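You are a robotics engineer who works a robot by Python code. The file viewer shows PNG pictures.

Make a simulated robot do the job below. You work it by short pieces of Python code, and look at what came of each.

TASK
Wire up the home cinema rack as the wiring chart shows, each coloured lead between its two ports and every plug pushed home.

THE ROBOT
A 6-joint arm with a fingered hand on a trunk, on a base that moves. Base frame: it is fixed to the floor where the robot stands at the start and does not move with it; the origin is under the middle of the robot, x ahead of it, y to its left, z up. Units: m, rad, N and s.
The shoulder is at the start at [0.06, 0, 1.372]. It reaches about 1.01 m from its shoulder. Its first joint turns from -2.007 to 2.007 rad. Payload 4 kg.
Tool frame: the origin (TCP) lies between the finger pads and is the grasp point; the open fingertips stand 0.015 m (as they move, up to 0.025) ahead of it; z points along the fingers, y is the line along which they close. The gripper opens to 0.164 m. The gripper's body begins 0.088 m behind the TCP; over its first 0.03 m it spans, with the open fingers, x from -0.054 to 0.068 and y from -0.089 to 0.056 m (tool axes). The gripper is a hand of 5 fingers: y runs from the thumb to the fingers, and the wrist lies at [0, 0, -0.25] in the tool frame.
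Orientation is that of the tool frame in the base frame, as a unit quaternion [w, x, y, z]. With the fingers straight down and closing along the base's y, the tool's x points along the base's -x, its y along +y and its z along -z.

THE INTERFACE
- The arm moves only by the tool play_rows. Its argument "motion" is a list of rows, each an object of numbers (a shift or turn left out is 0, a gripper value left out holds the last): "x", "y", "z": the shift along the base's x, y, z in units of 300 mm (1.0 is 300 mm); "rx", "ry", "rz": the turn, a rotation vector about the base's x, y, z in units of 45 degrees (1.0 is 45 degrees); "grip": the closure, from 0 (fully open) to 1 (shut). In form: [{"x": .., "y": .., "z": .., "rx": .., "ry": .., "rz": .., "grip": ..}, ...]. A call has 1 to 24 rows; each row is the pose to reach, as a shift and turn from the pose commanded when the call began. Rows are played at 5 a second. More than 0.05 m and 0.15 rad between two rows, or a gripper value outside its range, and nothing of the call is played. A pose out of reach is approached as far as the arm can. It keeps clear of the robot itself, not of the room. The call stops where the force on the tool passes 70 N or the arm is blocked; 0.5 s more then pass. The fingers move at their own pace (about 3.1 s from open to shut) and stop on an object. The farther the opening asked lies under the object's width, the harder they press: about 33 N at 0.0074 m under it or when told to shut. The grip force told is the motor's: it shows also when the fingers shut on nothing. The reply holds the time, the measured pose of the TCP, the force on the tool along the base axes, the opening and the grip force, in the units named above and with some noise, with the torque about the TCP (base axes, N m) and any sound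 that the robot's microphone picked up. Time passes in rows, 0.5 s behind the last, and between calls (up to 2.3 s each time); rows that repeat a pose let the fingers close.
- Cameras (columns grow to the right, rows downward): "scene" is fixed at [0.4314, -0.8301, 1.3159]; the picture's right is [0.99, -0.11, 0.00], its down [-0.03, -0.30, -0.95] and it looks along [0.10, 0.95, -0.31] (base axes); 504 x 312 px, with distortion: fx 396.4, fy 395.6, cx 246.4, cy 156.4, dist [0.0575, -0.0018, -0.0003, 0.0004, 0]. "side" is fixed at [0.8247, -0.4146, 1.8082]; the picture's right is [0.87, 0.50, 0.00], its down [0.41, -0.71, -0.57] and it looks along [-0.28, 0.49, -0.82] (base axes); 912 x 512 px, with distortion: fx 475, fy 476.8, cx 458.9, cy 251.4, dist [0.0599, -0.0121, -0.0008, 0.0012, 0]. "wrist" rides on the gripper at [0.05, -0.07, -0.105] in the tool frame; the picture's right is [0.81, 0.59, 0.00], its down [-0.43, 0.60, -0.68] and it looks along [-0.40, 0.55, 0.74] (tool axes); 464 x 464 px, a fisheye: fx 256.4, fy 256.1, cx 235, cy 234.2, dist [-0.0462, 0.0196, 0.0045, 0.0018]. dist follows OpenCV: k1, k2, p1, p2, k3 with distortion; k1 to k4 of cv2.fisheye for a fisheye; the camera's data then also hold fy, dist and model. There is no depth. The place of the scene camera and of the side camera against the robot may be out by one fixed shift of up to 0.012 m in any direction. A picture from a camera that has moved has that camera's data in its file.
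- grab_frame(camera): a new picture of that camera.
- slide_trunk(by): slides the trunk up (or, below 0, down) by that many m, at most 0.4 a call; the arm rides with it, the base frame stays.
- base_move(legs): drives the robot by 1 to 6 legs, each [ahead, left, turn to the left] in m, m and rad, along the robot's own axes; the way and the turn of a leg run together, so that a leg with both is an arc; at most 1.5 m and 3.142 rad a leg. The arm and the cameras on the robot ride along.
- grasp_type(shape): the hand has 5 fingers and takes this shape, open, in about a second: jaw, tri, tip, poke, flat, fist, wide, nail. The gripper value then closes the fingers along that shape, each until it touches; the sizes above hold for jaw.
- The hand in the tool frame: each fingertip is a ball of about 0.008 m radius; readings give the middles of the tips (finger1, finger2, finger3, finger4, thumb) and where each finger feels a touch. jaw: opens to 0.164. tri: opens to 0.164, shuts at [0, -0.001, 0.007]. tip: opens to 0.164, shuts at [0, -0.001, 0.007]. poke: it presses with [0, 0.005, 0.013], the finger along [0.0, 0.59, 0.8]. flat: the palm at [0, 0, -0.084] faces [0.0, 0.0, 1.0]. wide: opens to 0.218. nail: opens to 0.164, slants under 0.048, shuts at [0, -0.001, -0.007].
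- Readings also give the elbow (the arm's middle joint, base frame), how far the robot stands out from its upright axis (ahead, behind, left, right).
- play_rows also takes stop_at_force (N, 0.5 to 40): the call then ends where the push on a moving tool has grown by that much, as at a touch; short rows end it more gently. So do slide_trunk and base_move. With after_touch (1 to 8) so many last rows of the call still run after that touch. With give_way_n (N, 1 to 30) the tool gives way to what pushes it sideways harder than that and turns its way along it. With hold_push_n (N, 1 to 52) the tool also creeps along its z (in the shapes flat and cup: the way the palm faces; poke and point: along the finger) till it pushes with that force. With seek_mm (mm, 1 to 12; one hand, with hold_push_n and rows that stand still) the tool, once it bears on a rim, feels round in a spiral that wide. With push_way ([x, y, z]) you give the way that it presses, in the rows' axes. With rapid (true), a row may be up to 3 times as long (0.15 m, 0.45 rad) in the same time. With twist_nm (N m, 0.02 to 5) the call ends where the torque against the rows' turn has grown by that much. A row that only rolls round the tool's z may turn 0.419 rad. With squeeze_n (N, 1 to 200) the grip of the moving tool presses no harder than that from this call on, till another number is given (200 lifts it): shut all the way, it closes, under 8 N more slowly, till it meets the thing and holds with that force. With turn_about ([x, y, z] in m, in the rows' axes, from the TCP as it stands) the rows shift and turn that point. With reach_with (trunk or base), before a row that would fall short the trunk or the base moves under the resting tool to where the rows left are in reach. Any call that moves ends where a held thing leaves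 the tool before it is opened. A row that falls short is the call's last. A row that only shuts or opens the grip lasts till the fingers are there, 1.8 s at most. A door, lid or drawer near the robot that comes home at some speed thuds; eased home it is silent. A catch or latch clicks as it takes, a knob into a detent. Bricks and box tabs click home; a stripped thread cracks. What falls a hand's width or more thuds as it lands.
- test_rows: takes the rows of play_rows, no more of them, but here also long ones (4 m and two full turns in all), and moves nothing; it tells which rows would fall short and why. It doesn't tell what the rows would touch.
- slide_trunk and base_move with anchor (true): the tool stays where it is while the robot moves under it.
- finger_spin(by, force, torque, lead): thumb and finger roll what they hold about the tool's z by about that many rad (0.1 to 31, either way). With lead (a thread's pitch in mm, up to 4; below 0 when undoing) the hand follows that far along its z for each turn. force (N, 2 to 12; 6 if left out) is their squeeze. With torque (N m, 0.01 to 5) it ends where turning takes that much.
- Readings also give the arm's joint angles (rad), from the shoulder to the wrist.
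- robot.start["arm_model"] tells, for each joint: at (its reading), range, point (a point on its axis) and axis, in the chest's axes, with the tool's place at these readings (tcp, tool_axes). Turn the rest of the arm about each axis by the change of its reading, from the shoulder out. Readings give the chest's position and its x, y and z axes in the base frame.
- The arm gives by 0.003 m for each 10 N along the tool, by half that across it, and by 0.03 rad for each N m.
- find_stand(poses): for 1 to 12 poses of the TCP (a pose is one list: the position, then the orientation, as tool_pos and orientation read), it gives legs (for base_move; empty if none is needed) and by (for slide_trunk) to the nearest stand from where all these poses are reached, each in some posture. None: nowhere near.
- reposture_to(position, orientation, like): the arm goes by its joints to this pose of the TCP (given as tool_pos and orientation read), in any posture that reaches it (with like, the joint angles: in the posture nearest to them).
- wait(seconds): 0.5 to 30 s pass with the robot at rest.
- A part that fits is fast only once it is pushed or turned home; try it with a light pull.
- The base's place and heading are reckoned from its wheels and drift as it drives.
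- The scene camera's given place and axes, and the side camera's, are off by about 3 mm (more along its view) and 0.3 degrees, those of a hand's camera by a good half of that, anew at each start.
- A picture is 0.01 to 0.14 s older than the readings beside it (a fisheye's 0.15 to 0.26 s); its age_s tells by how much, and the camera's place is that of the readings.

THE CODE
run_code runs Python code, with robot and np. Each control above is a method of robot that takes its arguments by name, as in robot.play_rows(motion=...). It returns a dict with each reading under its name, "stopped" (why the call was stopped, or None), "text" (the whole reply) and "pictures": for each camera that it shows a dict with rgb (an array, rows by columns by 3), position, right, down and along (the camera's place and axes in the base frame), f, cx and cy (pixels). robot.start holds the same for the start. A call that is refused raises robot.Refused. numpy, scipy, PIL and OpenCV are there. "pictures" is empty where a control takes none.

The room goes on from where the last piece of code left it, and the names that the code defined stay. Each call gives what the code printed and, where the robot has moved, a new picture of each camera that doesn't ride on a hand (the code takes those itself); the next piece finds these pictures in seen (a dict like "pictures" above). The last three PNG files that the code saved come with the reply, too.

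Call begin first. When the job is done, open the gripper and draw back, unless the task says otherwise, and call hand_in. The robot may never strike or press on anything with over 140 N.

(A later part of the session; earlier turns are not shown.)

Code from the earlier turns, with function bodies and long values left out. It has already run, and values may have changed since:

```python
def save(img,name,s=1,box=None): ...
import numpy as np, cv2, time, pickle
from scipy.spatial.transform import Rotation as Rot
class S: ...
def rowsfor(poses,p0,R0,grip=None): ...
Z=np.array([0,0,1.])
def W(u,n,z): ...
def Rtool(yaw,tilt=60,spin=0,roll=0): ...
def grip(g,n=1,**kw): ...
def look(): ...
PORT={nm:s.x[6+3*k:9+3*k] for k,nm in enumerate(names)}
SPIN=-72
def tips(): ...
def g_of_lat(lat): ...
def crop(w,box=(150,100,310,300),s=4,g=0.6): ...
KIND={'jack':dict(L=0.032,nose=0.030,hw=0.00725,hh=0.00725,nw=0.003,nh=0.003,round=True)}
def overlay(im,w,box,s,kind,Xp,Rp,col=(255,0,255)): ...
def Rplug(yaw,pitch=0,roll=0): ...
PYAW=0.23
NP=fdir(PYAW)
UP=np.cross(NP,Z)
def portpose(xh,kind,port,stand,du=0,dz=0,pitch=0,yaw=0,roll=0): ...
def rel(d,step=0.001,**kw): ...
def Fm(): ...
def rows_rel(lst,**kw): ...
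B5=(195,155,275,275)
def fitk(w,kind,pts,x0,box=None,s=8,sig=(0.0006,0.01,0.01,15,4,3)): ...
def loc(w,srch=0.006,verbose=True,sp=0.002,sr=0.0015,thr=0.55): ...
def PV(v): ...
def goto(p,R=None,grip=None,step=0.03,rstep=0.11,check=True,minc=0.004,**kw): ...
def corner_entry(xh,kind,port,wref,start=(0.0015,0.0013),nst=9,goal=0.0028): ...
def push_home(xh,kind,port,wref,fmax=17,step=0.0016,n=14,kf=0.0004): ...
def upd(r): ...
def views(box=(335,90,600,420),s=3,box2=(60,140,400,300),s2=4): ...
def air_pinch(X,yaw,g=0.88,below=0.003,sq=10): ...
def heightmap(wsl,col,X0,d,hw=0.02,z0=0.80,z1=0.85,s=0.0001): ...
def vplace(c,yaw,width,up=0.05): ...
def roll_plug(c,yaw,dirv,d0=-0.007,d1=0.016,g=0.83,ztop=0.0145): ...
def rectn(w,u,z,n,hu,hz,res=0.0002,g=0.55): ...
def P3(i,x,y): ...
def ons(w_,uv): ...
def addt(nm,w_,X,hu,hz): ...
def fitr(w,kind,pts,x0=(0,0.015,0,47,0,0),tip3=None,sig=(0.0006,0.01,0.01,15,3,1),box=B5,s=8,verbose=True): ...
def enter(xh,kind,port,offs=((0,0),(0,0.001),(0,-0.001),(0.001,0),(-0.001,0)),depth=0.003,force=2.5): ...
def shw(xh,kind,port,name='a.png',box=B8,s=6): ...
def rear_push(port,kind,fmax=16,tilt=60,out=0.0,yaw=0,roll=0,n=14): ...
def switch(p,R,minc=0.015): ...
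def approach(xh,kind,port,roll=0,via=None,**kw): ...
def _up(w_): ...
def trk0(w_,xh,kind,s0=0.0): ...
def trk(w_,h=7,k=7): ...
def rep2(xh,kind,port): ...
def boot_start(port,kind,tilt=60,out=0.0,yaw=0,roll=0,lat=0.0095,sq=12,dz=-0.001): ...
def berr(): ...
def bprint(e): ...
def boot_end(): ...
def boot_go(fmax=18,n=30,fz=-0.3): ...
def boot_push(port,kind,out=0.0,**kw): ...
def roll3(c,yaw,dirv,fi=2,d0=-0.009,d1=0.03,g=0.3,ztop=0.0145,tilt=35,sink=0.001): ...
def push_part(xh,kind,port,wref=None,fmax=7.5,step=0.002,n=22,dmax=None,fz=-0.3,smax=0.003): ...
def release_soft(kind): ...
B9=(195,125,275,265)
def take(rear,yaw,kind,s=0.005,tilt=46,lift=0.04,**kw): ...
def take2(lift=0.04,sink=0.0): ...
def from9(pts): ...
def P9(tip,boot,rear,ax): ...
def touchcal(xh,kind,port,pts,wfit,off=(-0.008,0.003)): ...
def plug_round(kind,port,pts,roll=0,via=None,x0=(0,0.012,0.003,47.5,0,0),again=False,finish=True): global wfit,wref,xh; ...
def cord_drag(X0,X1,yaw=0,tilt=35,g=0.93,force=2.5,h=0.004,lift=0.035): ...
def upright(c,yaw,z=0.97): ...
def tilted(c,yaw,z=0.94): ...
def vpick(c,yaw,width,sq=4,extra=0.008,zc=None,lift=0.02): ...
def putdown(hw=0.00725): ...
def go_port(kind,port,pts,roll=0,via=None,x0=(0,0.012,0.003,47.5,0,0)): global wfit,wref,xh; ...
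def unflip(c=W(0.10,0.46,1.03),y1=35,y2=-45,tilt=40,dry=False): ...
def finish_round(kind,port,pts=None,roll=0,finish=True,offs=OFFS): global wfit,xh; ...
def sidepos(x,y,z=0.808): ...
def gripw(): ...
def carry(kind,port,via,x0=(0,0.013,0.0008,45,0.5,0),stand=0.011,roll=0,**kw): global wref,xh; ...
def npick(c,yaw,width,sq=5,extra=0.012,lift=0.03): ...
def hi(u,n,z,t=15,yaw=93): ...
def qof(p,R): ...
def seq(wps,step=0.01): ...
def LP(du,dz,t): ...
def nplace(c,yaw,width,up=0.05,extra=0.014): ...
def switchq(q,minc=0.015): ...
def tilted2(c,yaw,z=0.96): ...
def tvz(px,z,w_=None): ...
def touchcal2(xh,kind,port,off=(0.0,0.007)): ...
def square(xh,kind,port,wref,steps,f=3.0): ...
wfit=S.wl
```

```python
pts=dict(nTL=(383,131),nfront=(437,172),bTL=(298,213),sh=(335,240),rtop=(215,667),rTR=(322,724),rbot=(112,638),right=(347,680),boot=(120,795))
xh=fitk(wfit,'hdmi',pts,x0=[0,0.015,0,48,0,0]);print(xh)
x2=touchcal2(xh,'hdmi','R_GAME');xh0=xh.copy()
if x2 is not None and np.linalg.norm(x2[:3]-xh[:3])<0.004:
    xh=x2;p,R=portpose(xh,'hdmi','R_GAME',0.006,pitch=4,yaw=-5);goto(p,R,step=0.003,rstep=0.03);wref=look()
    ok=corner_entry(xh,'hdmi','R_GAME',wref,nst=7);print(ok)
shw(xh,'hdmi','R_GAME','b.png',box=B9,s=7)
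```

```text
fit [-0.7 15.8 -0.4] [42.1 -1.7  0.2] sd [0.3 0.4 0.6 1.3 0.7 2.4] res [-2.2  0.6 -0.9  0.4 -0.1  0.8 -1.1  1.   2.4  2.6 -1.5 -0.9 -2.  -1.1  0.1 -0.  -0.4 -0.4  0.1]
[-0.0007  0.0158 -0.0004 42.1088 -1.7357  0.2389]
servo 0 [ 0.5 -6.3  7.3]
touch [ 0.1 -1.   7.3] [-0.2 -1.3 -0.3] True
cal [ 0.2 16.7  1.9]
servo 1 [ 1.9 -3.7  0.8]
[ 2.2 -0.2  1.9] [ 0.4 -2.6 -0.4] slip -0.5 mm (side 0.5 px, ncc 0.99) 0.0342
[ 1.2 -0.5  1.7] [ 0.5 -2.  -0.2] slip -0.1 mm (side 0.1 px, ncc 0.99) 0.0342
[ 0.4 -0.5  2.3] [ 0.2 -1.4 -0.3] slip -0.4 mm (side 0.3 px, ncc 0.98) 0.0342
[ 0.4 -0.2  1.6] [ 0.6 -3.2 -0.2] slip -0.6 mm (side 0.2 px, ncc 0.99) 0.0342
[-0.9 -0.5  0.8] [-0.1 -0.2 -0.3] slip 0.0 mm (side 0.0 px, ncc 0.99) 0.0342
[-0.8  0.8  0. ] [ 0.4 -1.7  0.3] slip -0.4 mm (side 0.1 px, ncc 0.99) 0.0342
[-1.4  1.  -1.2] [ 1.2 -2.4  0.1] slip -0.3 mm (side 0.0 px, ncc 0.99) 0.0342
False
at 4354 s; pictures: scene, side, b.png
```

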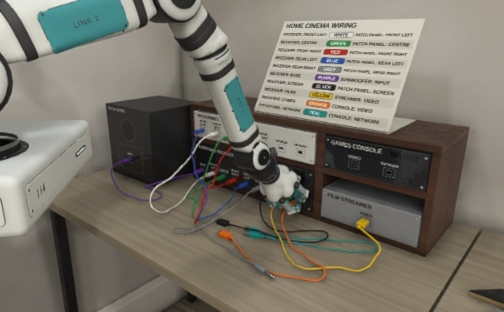

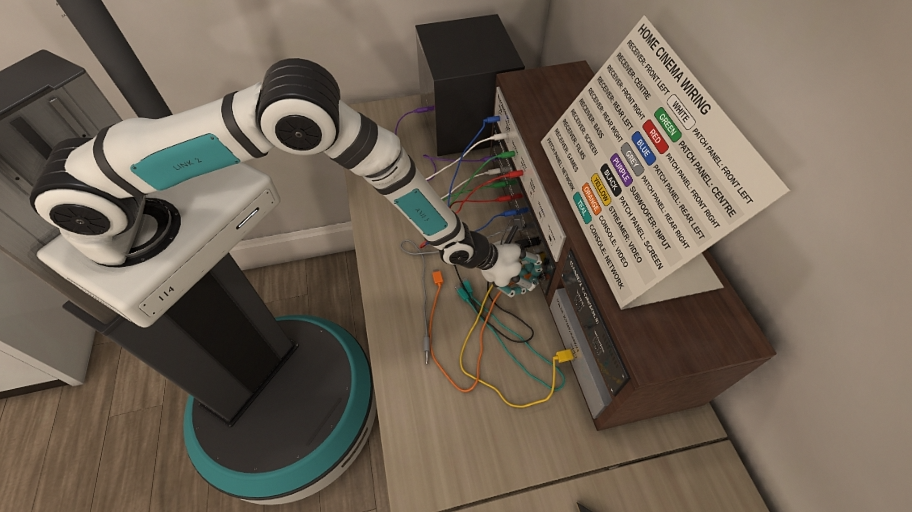

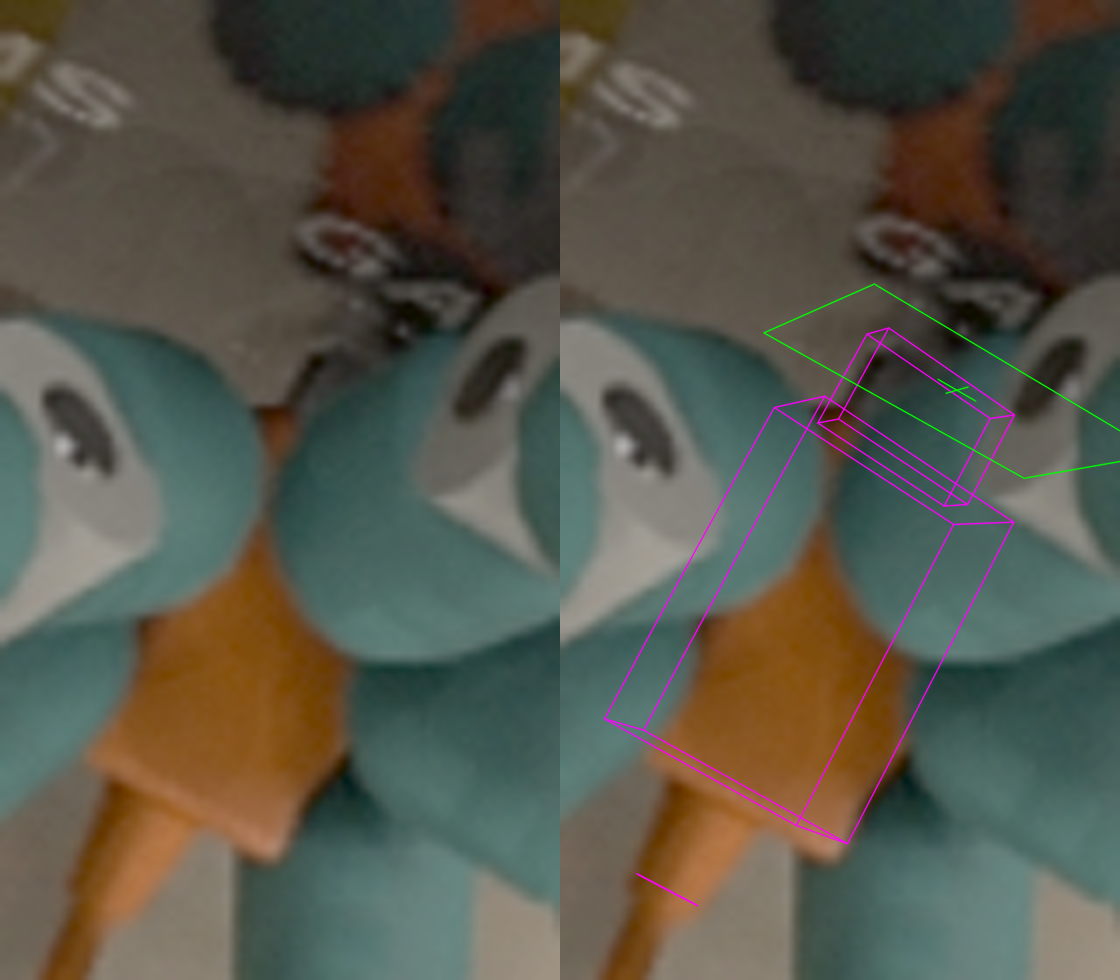

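```python
e=square(xh,'hdmi','R_GAME',wref,[(1.5,-0.5),(1.5,-0.5),(1.5,-0.5),(1.0,-0.5)])
sn=push_home(xh,'hdmi','R_GAME',wref,fmax=8,n=8);print(sn)
shw(xh,'hdmi','R_GAME','b.png',box=B9,s=7);tips()
```

```text
[-0.7  1.4 -1.6] F [ 0.2 -2.2 -0.2] yaw -3.4 pitch 3.0 slip -0.4 mm (side 0.1 px, ncc 0.97) 0.0342
[-1.2  1.5 -1.6] F [ 0.9 -2.4  0.2] yaw -2.0 pitch 2.8 slip -0.3 mm (side 0.2 px, ncc 0.92) 0.0342
[-1.1  1.9 -2.5] F [ 0.9 -3.3  0.5] yaw -0.5 pitch 1.7 slip -8.4 mm (side 1.9 px, ncc 0.82) 0.0342
[-0.7  2.1 -1.7] F [ 0.4 -3.4  0.2] yaw 0.5 pitch 1.4 slip -0.6 mm (side 0.6 px, ncc 0.85) 0.0342
[-0.2  3.2 -1.1] F [-0.1 -5.5  0.1] yaw 0.6 pitch 1.4 slip -1.1 mm (side 1.0 px, ncc 0.84) 0.0342
[-0.7  3.6 -0.9] F [ 0.6 -7.3 -0.1] yaw 0.5 pitch 1.3 slip -1.6 mm (side 1.0 px, ncc 0.82) 0.0342
[-0.6  4.4 -0.8] F [ 0.2 -9.3  0.3] yaw 0.5 pitch 1.3 slip -2.4 mm (side 0.5 px, ncc 0.86) 0.0345
False
 t 4370.0 tips [[0, -13, 0], [12, -3, 0], [16, 14, 5], [-16, 12, 4], [-17, -6, 2]] op 0.0345 gf 8.9 touch [[0, -38, -4], None, [11, 13, 4], [-10, 13, 5], None]
at 4370 s; pictures: scene, side, b.png
```

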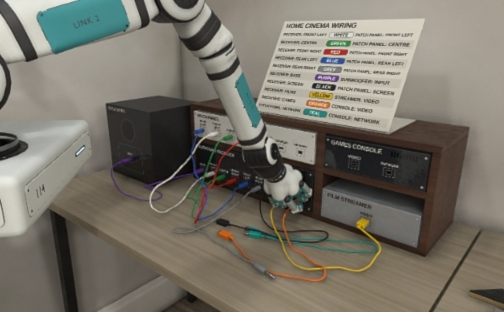

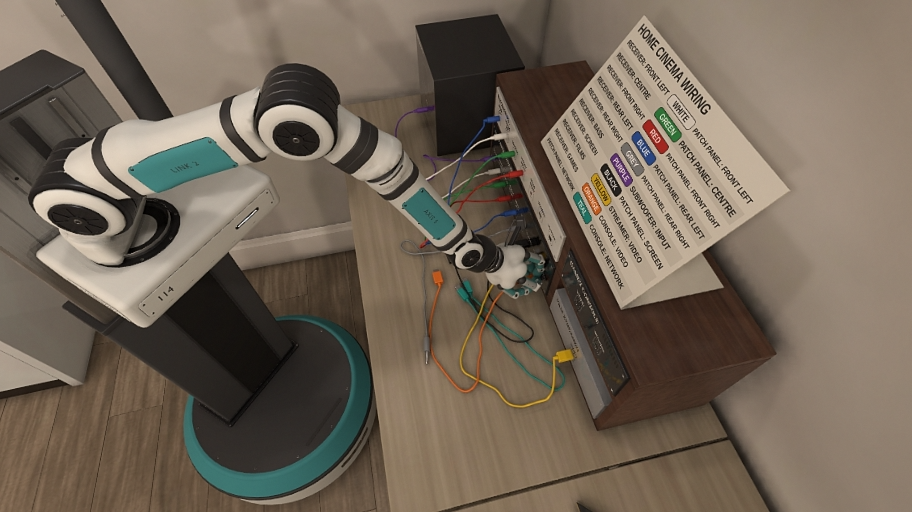

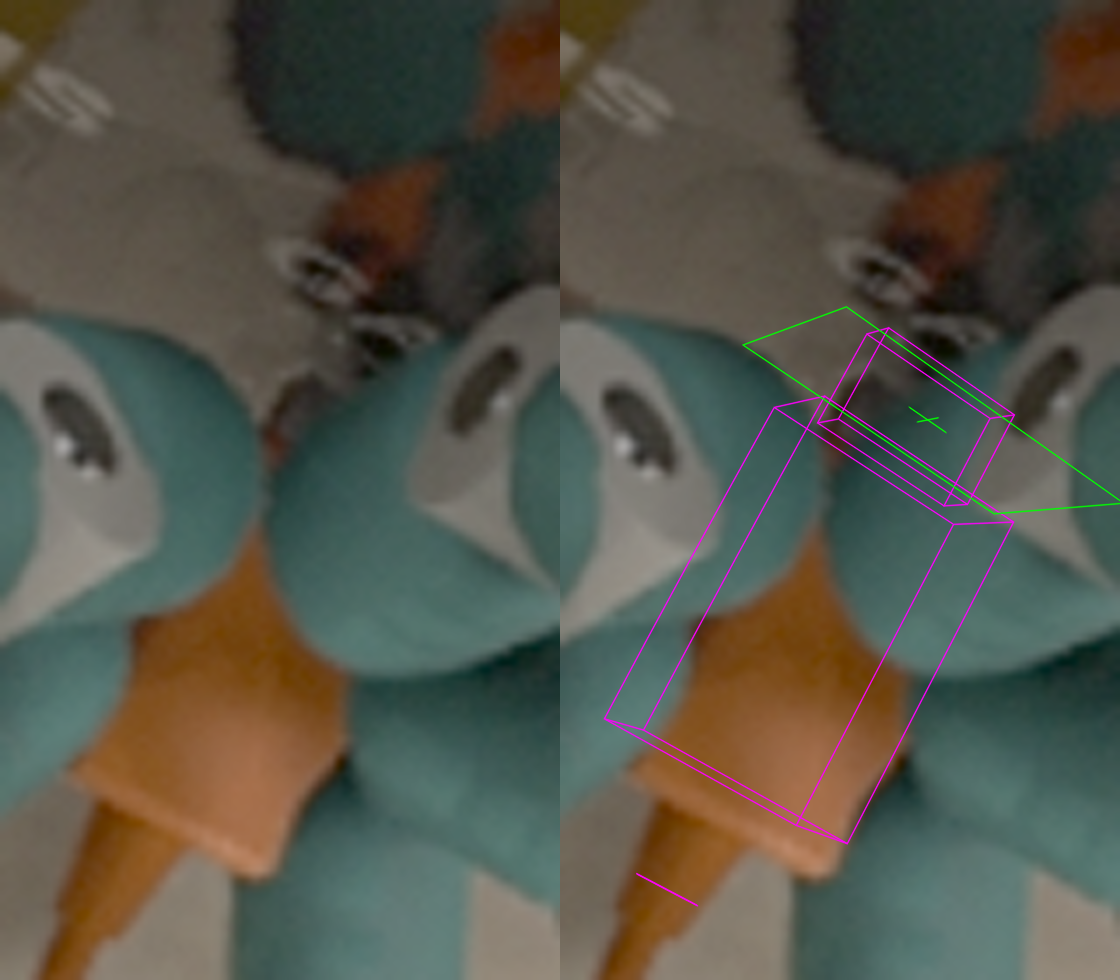

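```python
def turn_pinch(dpitch=0,dyaw=0,d=(0,0,0),n=3):
    T=S.p+S.R@np.array(S.r['fingertips'])[2:4].mean(0);poses=[]
    for i in range(1,n+1):
        Q=Rot.from_rotvec(np.radians(Z*dyaw+UP*dpitch)*i/n).as_matrix();poses.append((T+Q@(S.p-T)+PV(d)*i/n,Q@S.R))
    return upd(robot.play_rows(motion=rowsfor(poses+[poses[-1]],S.p,S.R)))
def pinchrel(port):
    wl=loc(look(),verbose=False) or S.w;S.wl=wl
    e=wl['tp']+wl['tR']@np.array(S.r['fingertips'])[2:4].mean(0)-PORT[port]
    t=np.degrees(np.arccos(-S.R[2,2]));print('pinch',np.round(np.array([e@UP,e@NP,e[2]])*1000,1),'F',np.round(Fm(),1),'tilt %.1f'%t,[i for i,x in enumerate(S.r.get('touch') or []) if x is not None],S.r['opening']);return e
pinchrel('R_GAME');ims=[S.w]
for i in range(5):
    F=Fm();turn_pinch(2,d=(np.clip(F[0]*0.0004,-.0005,.0005),float(np.clip((5+F[1])*0.0005,-0.001,0.001)),np.clip((F[2]+0.6)*0.0005,-.0005,.0005)));pinchrel('R_GAME')
ims.append(S.w);save(np.hstack([crop(x_,(185,125,285,285),6,0.5) for x_ in ims]),'a.png')
```

```text
pinch [ -0.2 -30.2  -1.1] F [-0.1 -8.8  0.1] tilt 43.4 [0, 2, 3] 0.0345
pinch [  0.2 -30.   -0.8] F [-0.1 -5.8 -0.2] tilt 45.1 [2, 3] 0.0345
pinch [ -0.2 -29.5  -0.2] F [ 0.7 -5.  -0.3] tilt 47.5 [2, 3] 0.0345
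pinch [  0.1 -29.7  -0.2] F [ 0.2 -3.3 -0.4] tilt 49.5 [2, 3] 0.0345
pinch [ -0.3 -29.4  -0.8] F [ 0.4 -5.5 -0.4] tilt 51.3 [2, 3] 0.0345
pinch [  1.5 -29.4   0.3] F [-0.2 -5.4 -0.6] tilt 53.4 [2, 3] 0.0345
at 4384 s; pictures: scene, side, a.png
```

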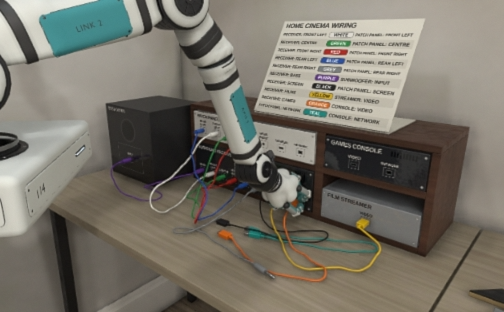

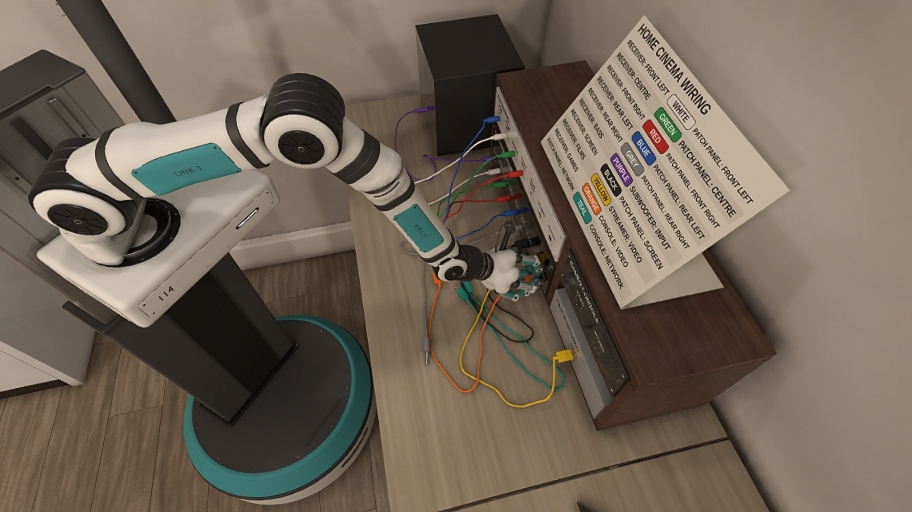

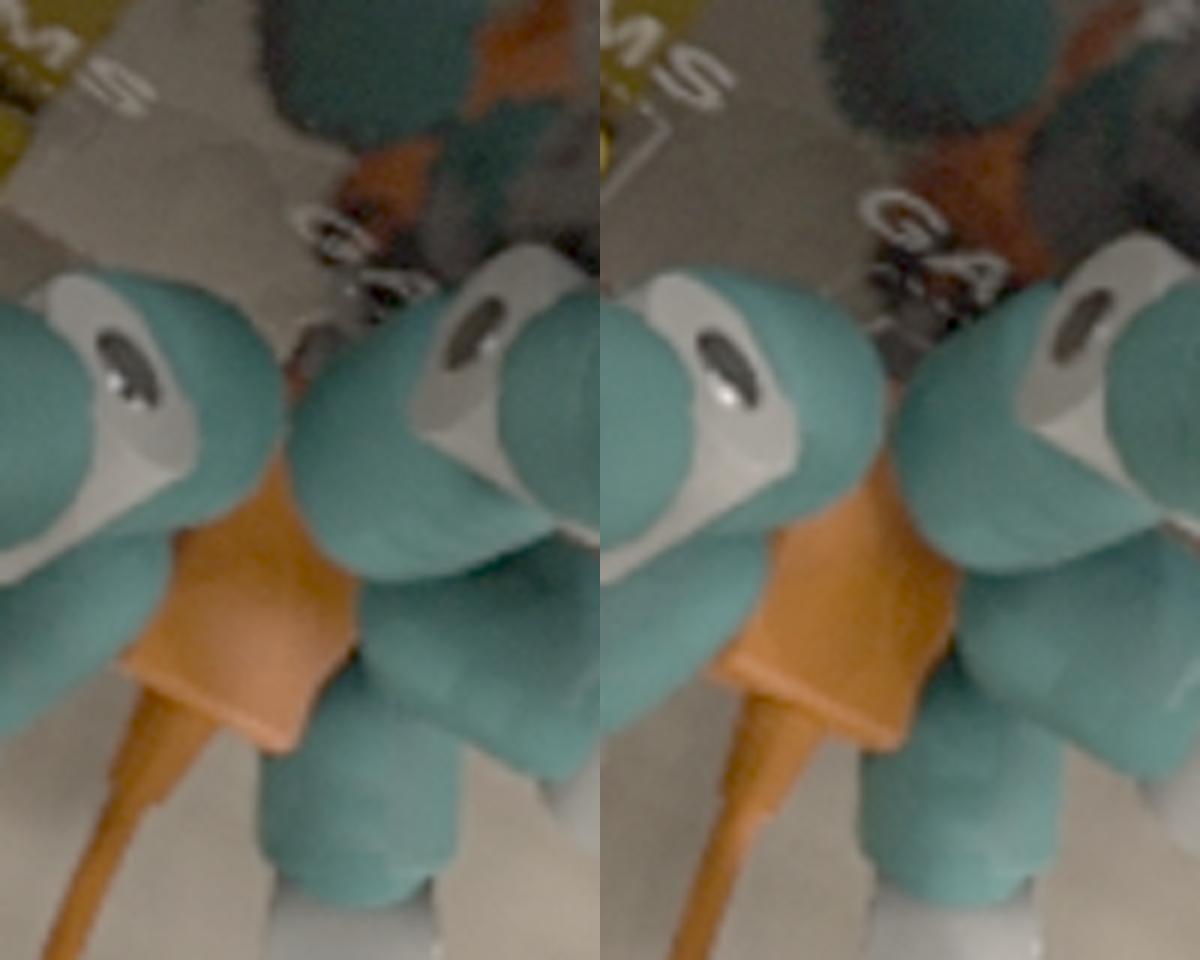

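```python
for i in range(2):
    F=Fm();turn_pinch(2,d=(np.clip(F[0]*0.0004,-.0005,.0005),float(np.clip((5+F[1])*0.0005,-0.001,0.001)),np.clip((F[2]+0.6)*0.0005,-.0005,.0005)));pinchrel('R_GAME')
def push_pinch(port,fmax=13,n=10,step=0.0015,nmax=-0.016,fz=-0.2):
    ims=[S.w];sn=False
    for k in range(n):
        F=Fm();r=rows_rel([(PV((np.clip(F[0]*0.0004,-.0006,.0006),step,np.clip((F[2]-fz)*0.0004,-.0006,.0006))),None)]*2);e=pinchrel(port)
        if 'heard' in r or 'heard' in S.r: sn=True;break
        if Fm()[1]<-fmax or e@NP>nmax: break
    ims.append(S.w);save(np.hstack([crop(x_,(185,125,285,285),6,0.5) for x_ in ims]),'a.png');return sn
print(push_pinch('R_GAME',fmax=11,n=5))
```

```text
pinch [  0.7 -29.3   0.1] F [ 0.9 -4.6 -0.6] tilt 55.3 [2, 3] 0.0345
pinch [  1.1 -29.4   0.4] F [ 0.2 -3.1 -1.1] tilt 57.4 [2, 3] 0.0345
pinch [  1.1 -29.1   0.2] F [-0.  -5.1 -0.3] tilt 57.3 [2, 3] 0.0345
pinch [  1.8 -28.6  -0.3] F [-0.3 -6.5 -0.7] tilt 57.3 [2, 3] 0.0345
pinch [  0.8 -24.2   0.2] F [ 0.2 -2.8 -0.3] tilt 57.6 [2, 3] 0.0342
pinch [  0.6 -24.3   0.1] F [ 0.4 -5.4  0.3] tilt 57.5 [2, 3] 0.0346
pinch [  1. -23.   0.] F [-0.8 -5.3 -0.2] tilt 57.4 [2, 3] 0.0347
False
at 4398 s; pictures: scene, side, a.png
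```

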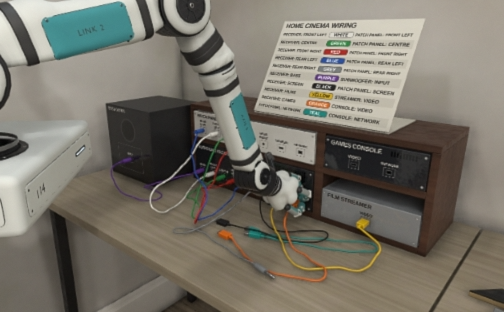

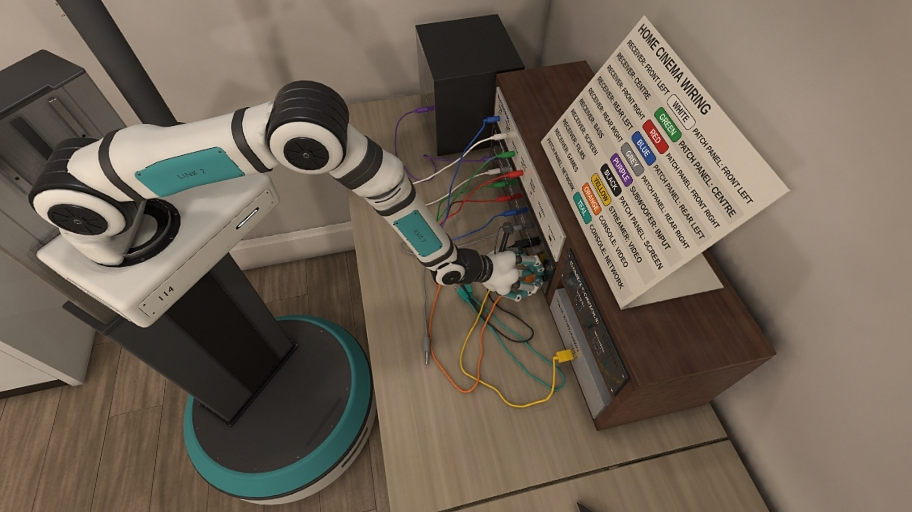

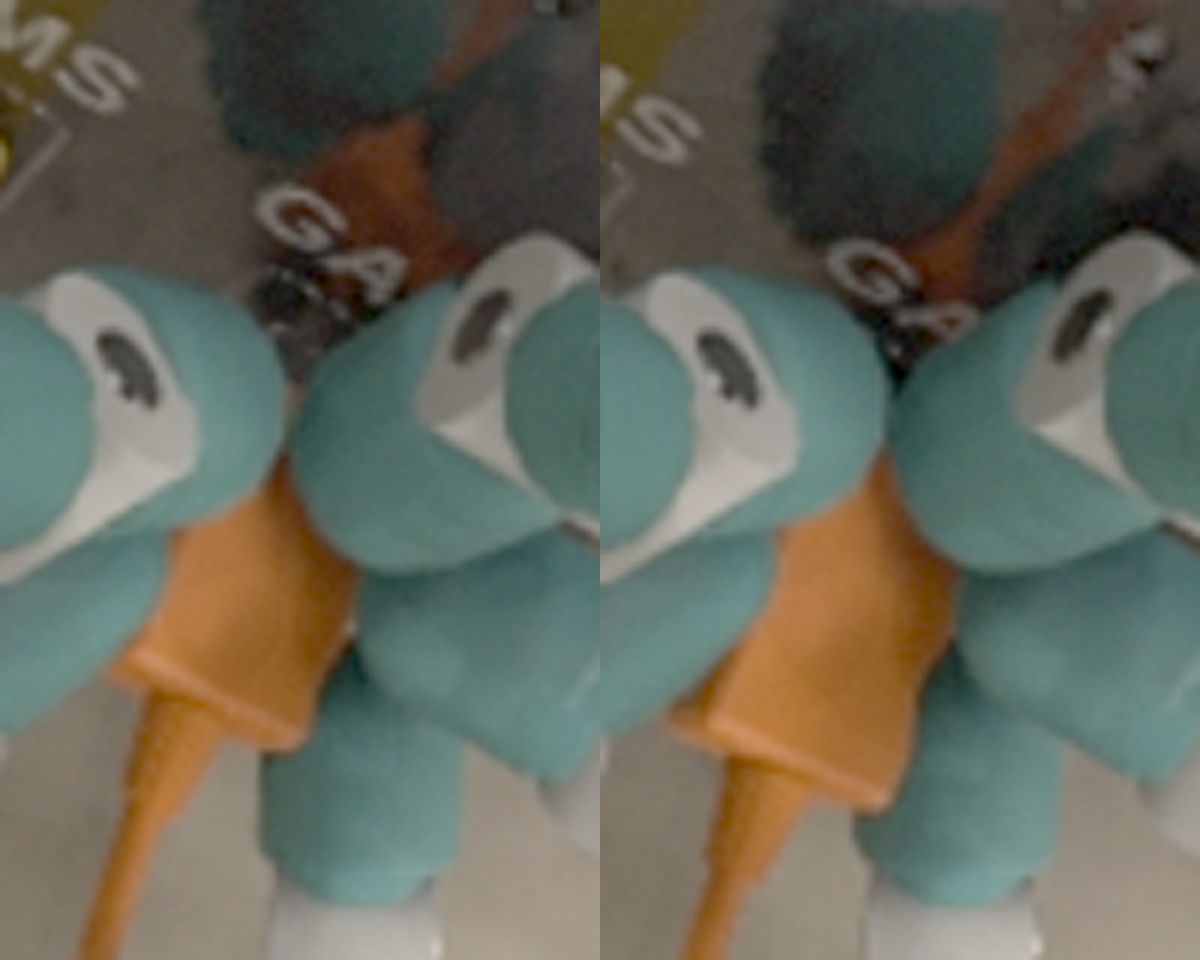

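```python
rows_rel([(NP*0,1.0)]*4,squeeze_n=13);pinchrel('R_GAME');tips()
print(push_pinch('R_GAME',fmax=9.5,n=4,step=0.0012,nmax=-0.020));tips()
```

```text
pinch [  0.6 -21.5   0.2] F [-0.  -5.2 -1.2] tilt 57.4 [2, 3] 0.0335
 t 4401.1 tips [[-1, -10, -2], [9, -2, -1], [15, 11, 3], [-16, 11, 4], [-13, -5, 1]] op 0.0335 gf 12.6 touch [None, None, [12, 11, 7], [-11, 11, 8], None]
pinch [  0.8 -22.2   0.9] F [ 0.8 -7.2 -0.1] tilt 57.3 [2, 3] 0.0335
pinch [  1.7 -20.5   1.5] F [-1.  -6.8 -0.1] tilt 57.3 [2, 3] 0.0334
pinch [  1.7 -19.5   1.5] F [-0.3 -8.1  0.5] tilt 57.3 [2, 3] 0.0334
False
 t 4405.8 tips [[-1, -10, -2], [9, -2, -1], [16, 10, 3], [-15, 10, 2], [-13, -5, 1]] op 0.0334 gf 13.2 touch [None, None, [12, 11, 7], [-10, 11, 8], None]
at 4406 s; pictures: scene, side, a.png
```

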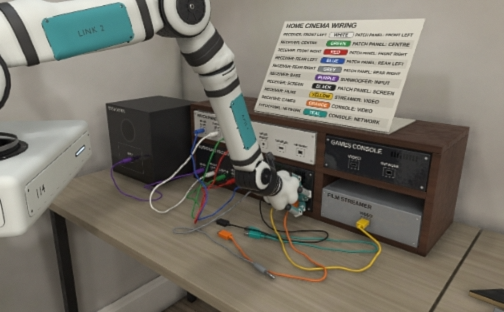

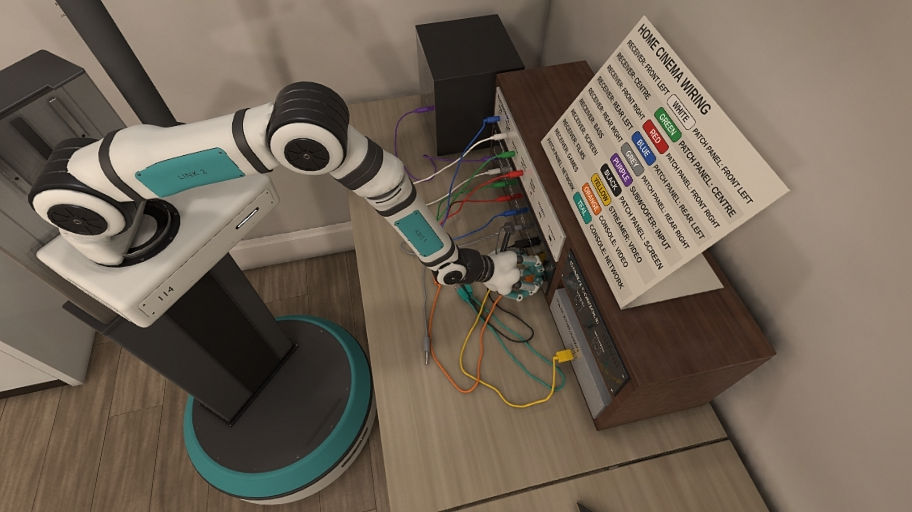

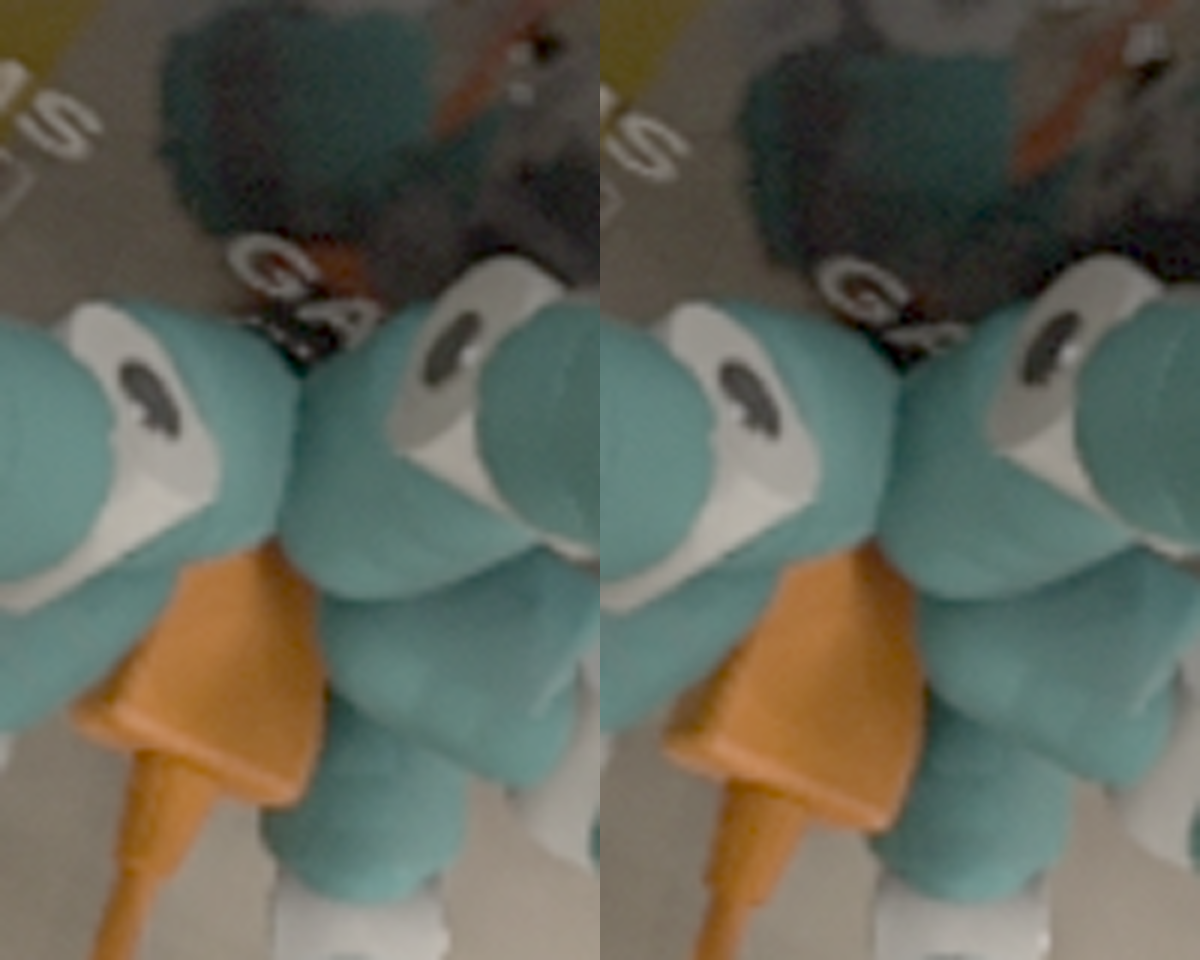

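```python
def seatov(port,kind,outs,name='a.png',box=(185,125,285,285),s=6):
    a=crop(S.wl,box,s,0.5);L=[a]
    for o in outs: L.append(overlay(a,S.wl,box,s,kind,PORT[port]-NP*(KIND[kind]['L']+o),Rplug(PYAW)))
    save(np.hstack(L),name)
pinchrel('R_GAME');seatov('R_GAME','hdmi',[0.006],'b.png')
F=Fm();rows_rel([(PV((0,(F[1]+2)*0.0004,0)),None)]*3);pinchrel('R_GAME')
grip(1.0,5,squeeze_n=1);pinchrel('R_GAME');tips()
for i in range(3):
    F=Fm();rows_rel([(PV((np.clip(F[0]*0.0004,-.0005,.0005),-0.0015,np.clip((F[2]+0.2)*0.0005,-.0005,.0005))),None)]*2);pinchrel('R_GAME')
    if Fm()[1]>1.8: break
seatov('R_GAME','hdmi',[0.006])
```

```text
pinch [  1.7 -19.5   1.5] F [-0.3 -8.   0.1] tilt 57.4 [2, 3] 0.0334
pinch [  1.7 -19.6   1.6] F [-0.9 -2.3 -0.9] tilt 57.6 [2, 3] 0.0334
pinch [  1.9 -22.6  -8.2] F [-0.1 -6.3  0. ] tilt 57.9 [0, 2, 3] 0.0379
 t 4413.4 tips [[1, -17, 3], [22, -8, 5], [18, 19, 6], [-17, 19, 6], [-25, -7, 6]] op 0.0379 gf 1.2 touch [[0, -40, -2], None, [11, 19, 6], [-11, 19, 6], None]
pinch [  1.  -23.7  -8.5] F [-0.1 -4.5 -0.4] tilt 57.8 [0, 2, 3] 0.0376
pinch [  1.2 -24.2  -8.4] F [ 0.4 -2.7 -1.3] tilt 57.7 [0, 2, 3] 0.0372
pinch [  1.3 -24.9  -8.8] F [ 0.3 -1.6 -0.2] tilt 57.8 [0, 2, 3] 0.0375
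at 4418 s; pictures: scene, side, b.png, a.png
```

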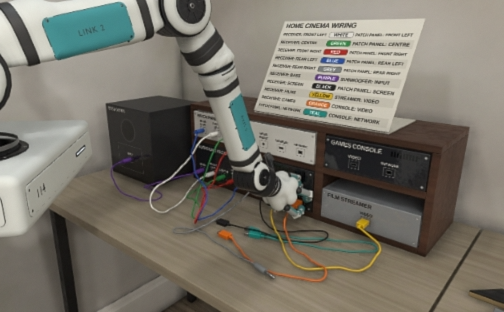

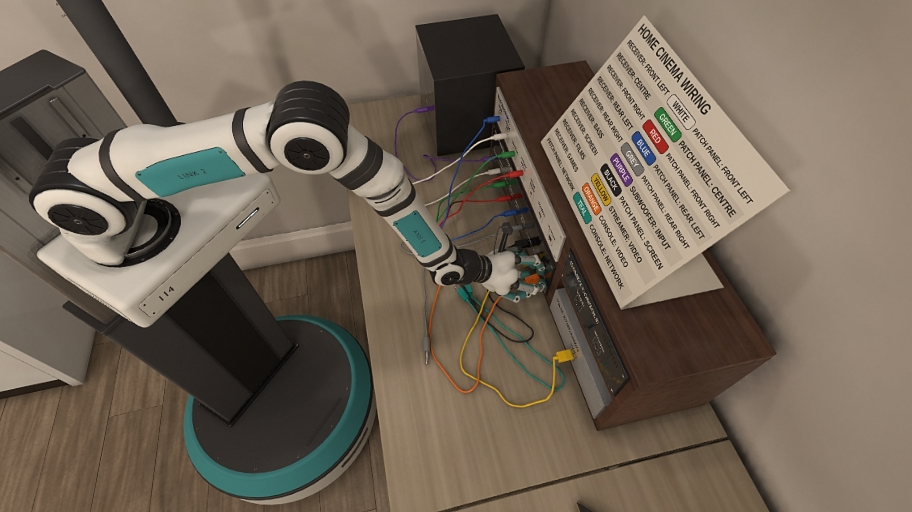

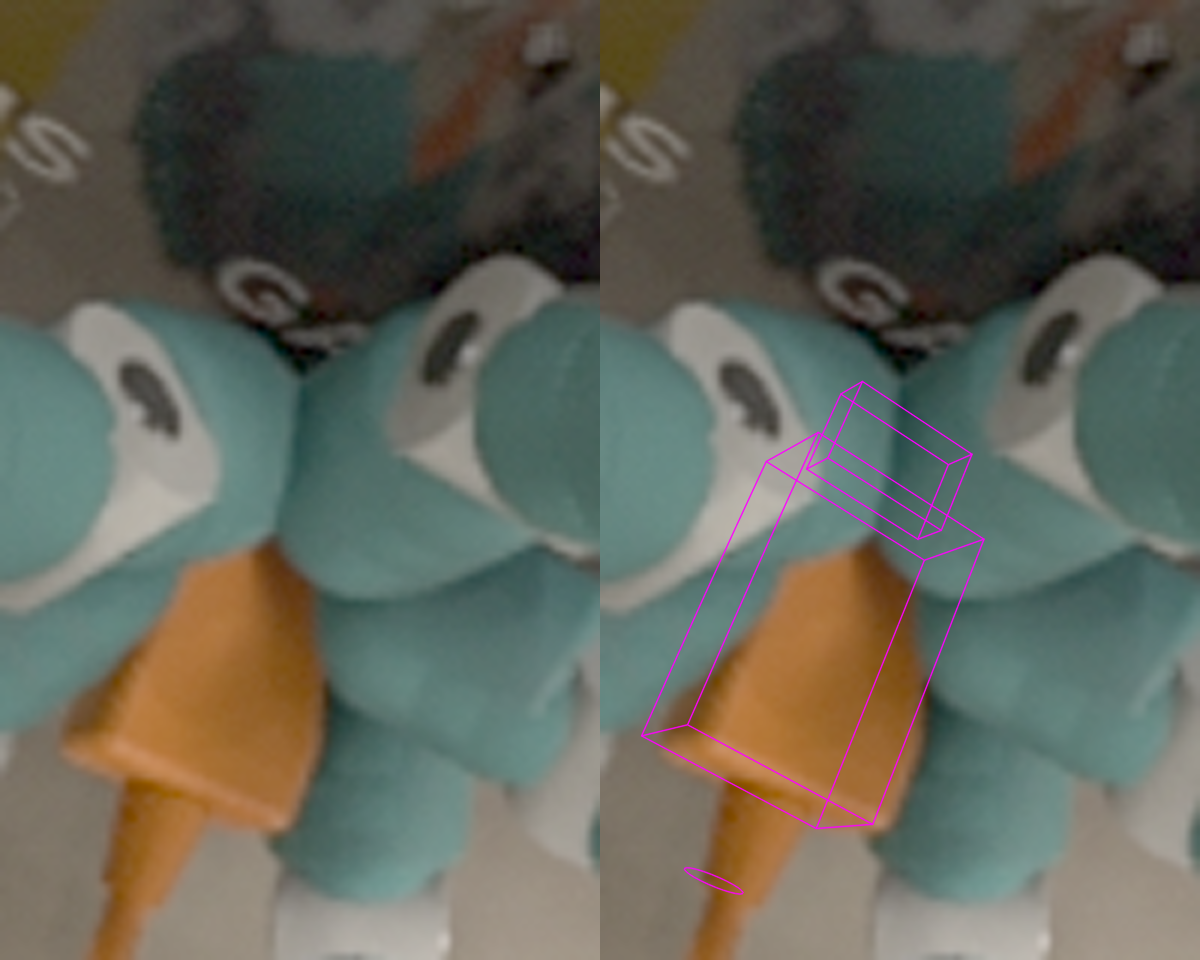

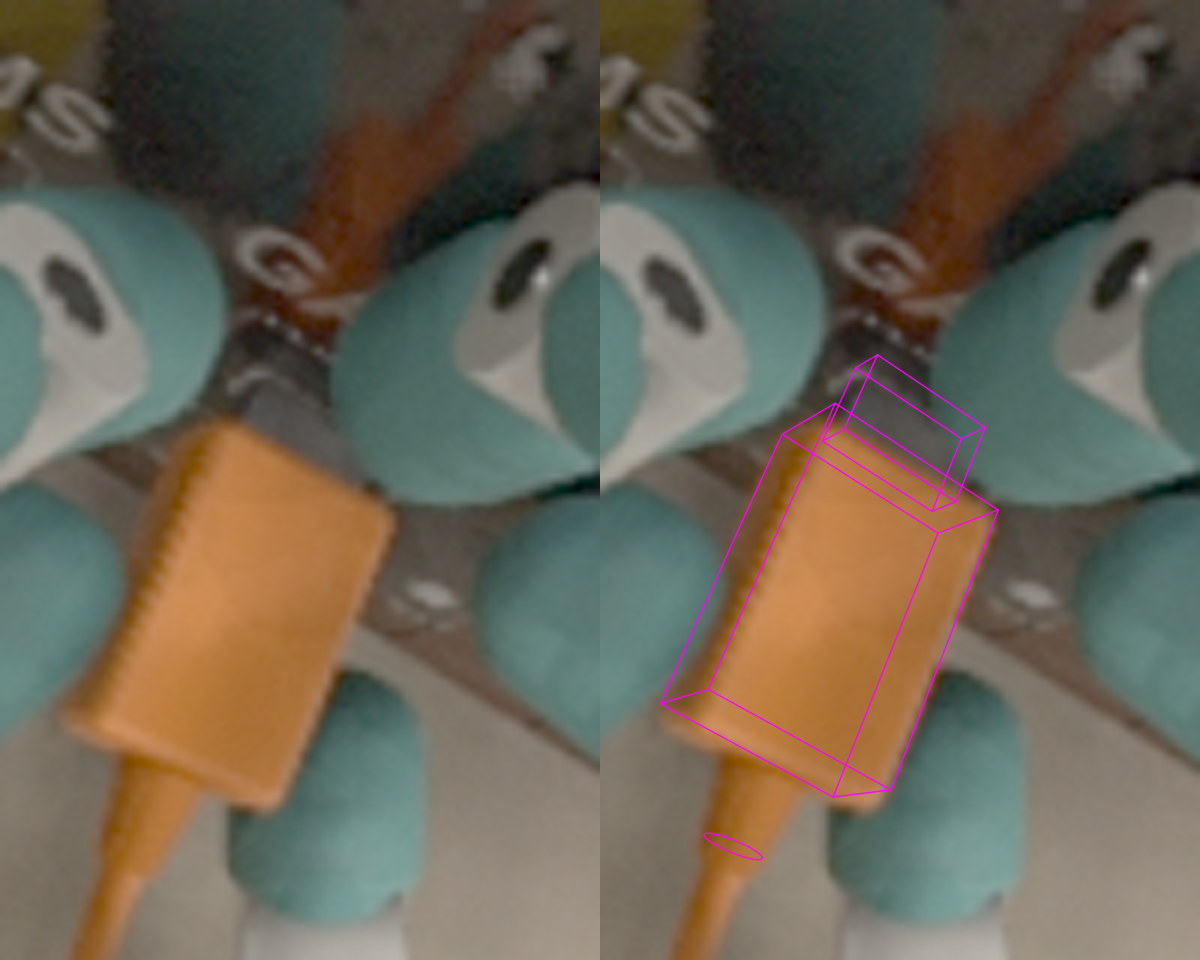

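```python
g=g_of_lat(0.0195);print(g,1-S.r['opening']/0.164)
rows_rel([(PV((0,-0.002,0)),g),(PV((0,-0.004,0.0005)),g),(PV((0,-0.005,0.001)),g),(PV((0,-0.005,0.001)),g)]);pinchrel('R_GAME');tips();seatov('R_GAME','hdmi',[0.006],'b.png')
rel(PV((-0.001,-0.008,0.001)),step=0.002);pinchrel('R_GAME');seatov('R_GAME','hdmi',[0.006])
```

```text
0.6931309109009458 0.7713414634146342
pinch [  1.3 -36.6 -14.4] F [-0.1 -5.6 -1.5] tilt 57.6 [0] 0.0505
 t 4422.6 tips [[-1, -32, 5], [31, -9, 6], [20, 26, 6], [-20, 28, 7], [-32, -11, 5]] op 0.0505 gf 0.1 touch [[2, -35, 11], None, None, None, None]
pinch [ -0.3 -42.4 -10.9] F [ 0.4 -0.8  0.1] tilt 57.8 [] 0.0507
at 4425 s; pictures: scene, side, b.png, a.png
```

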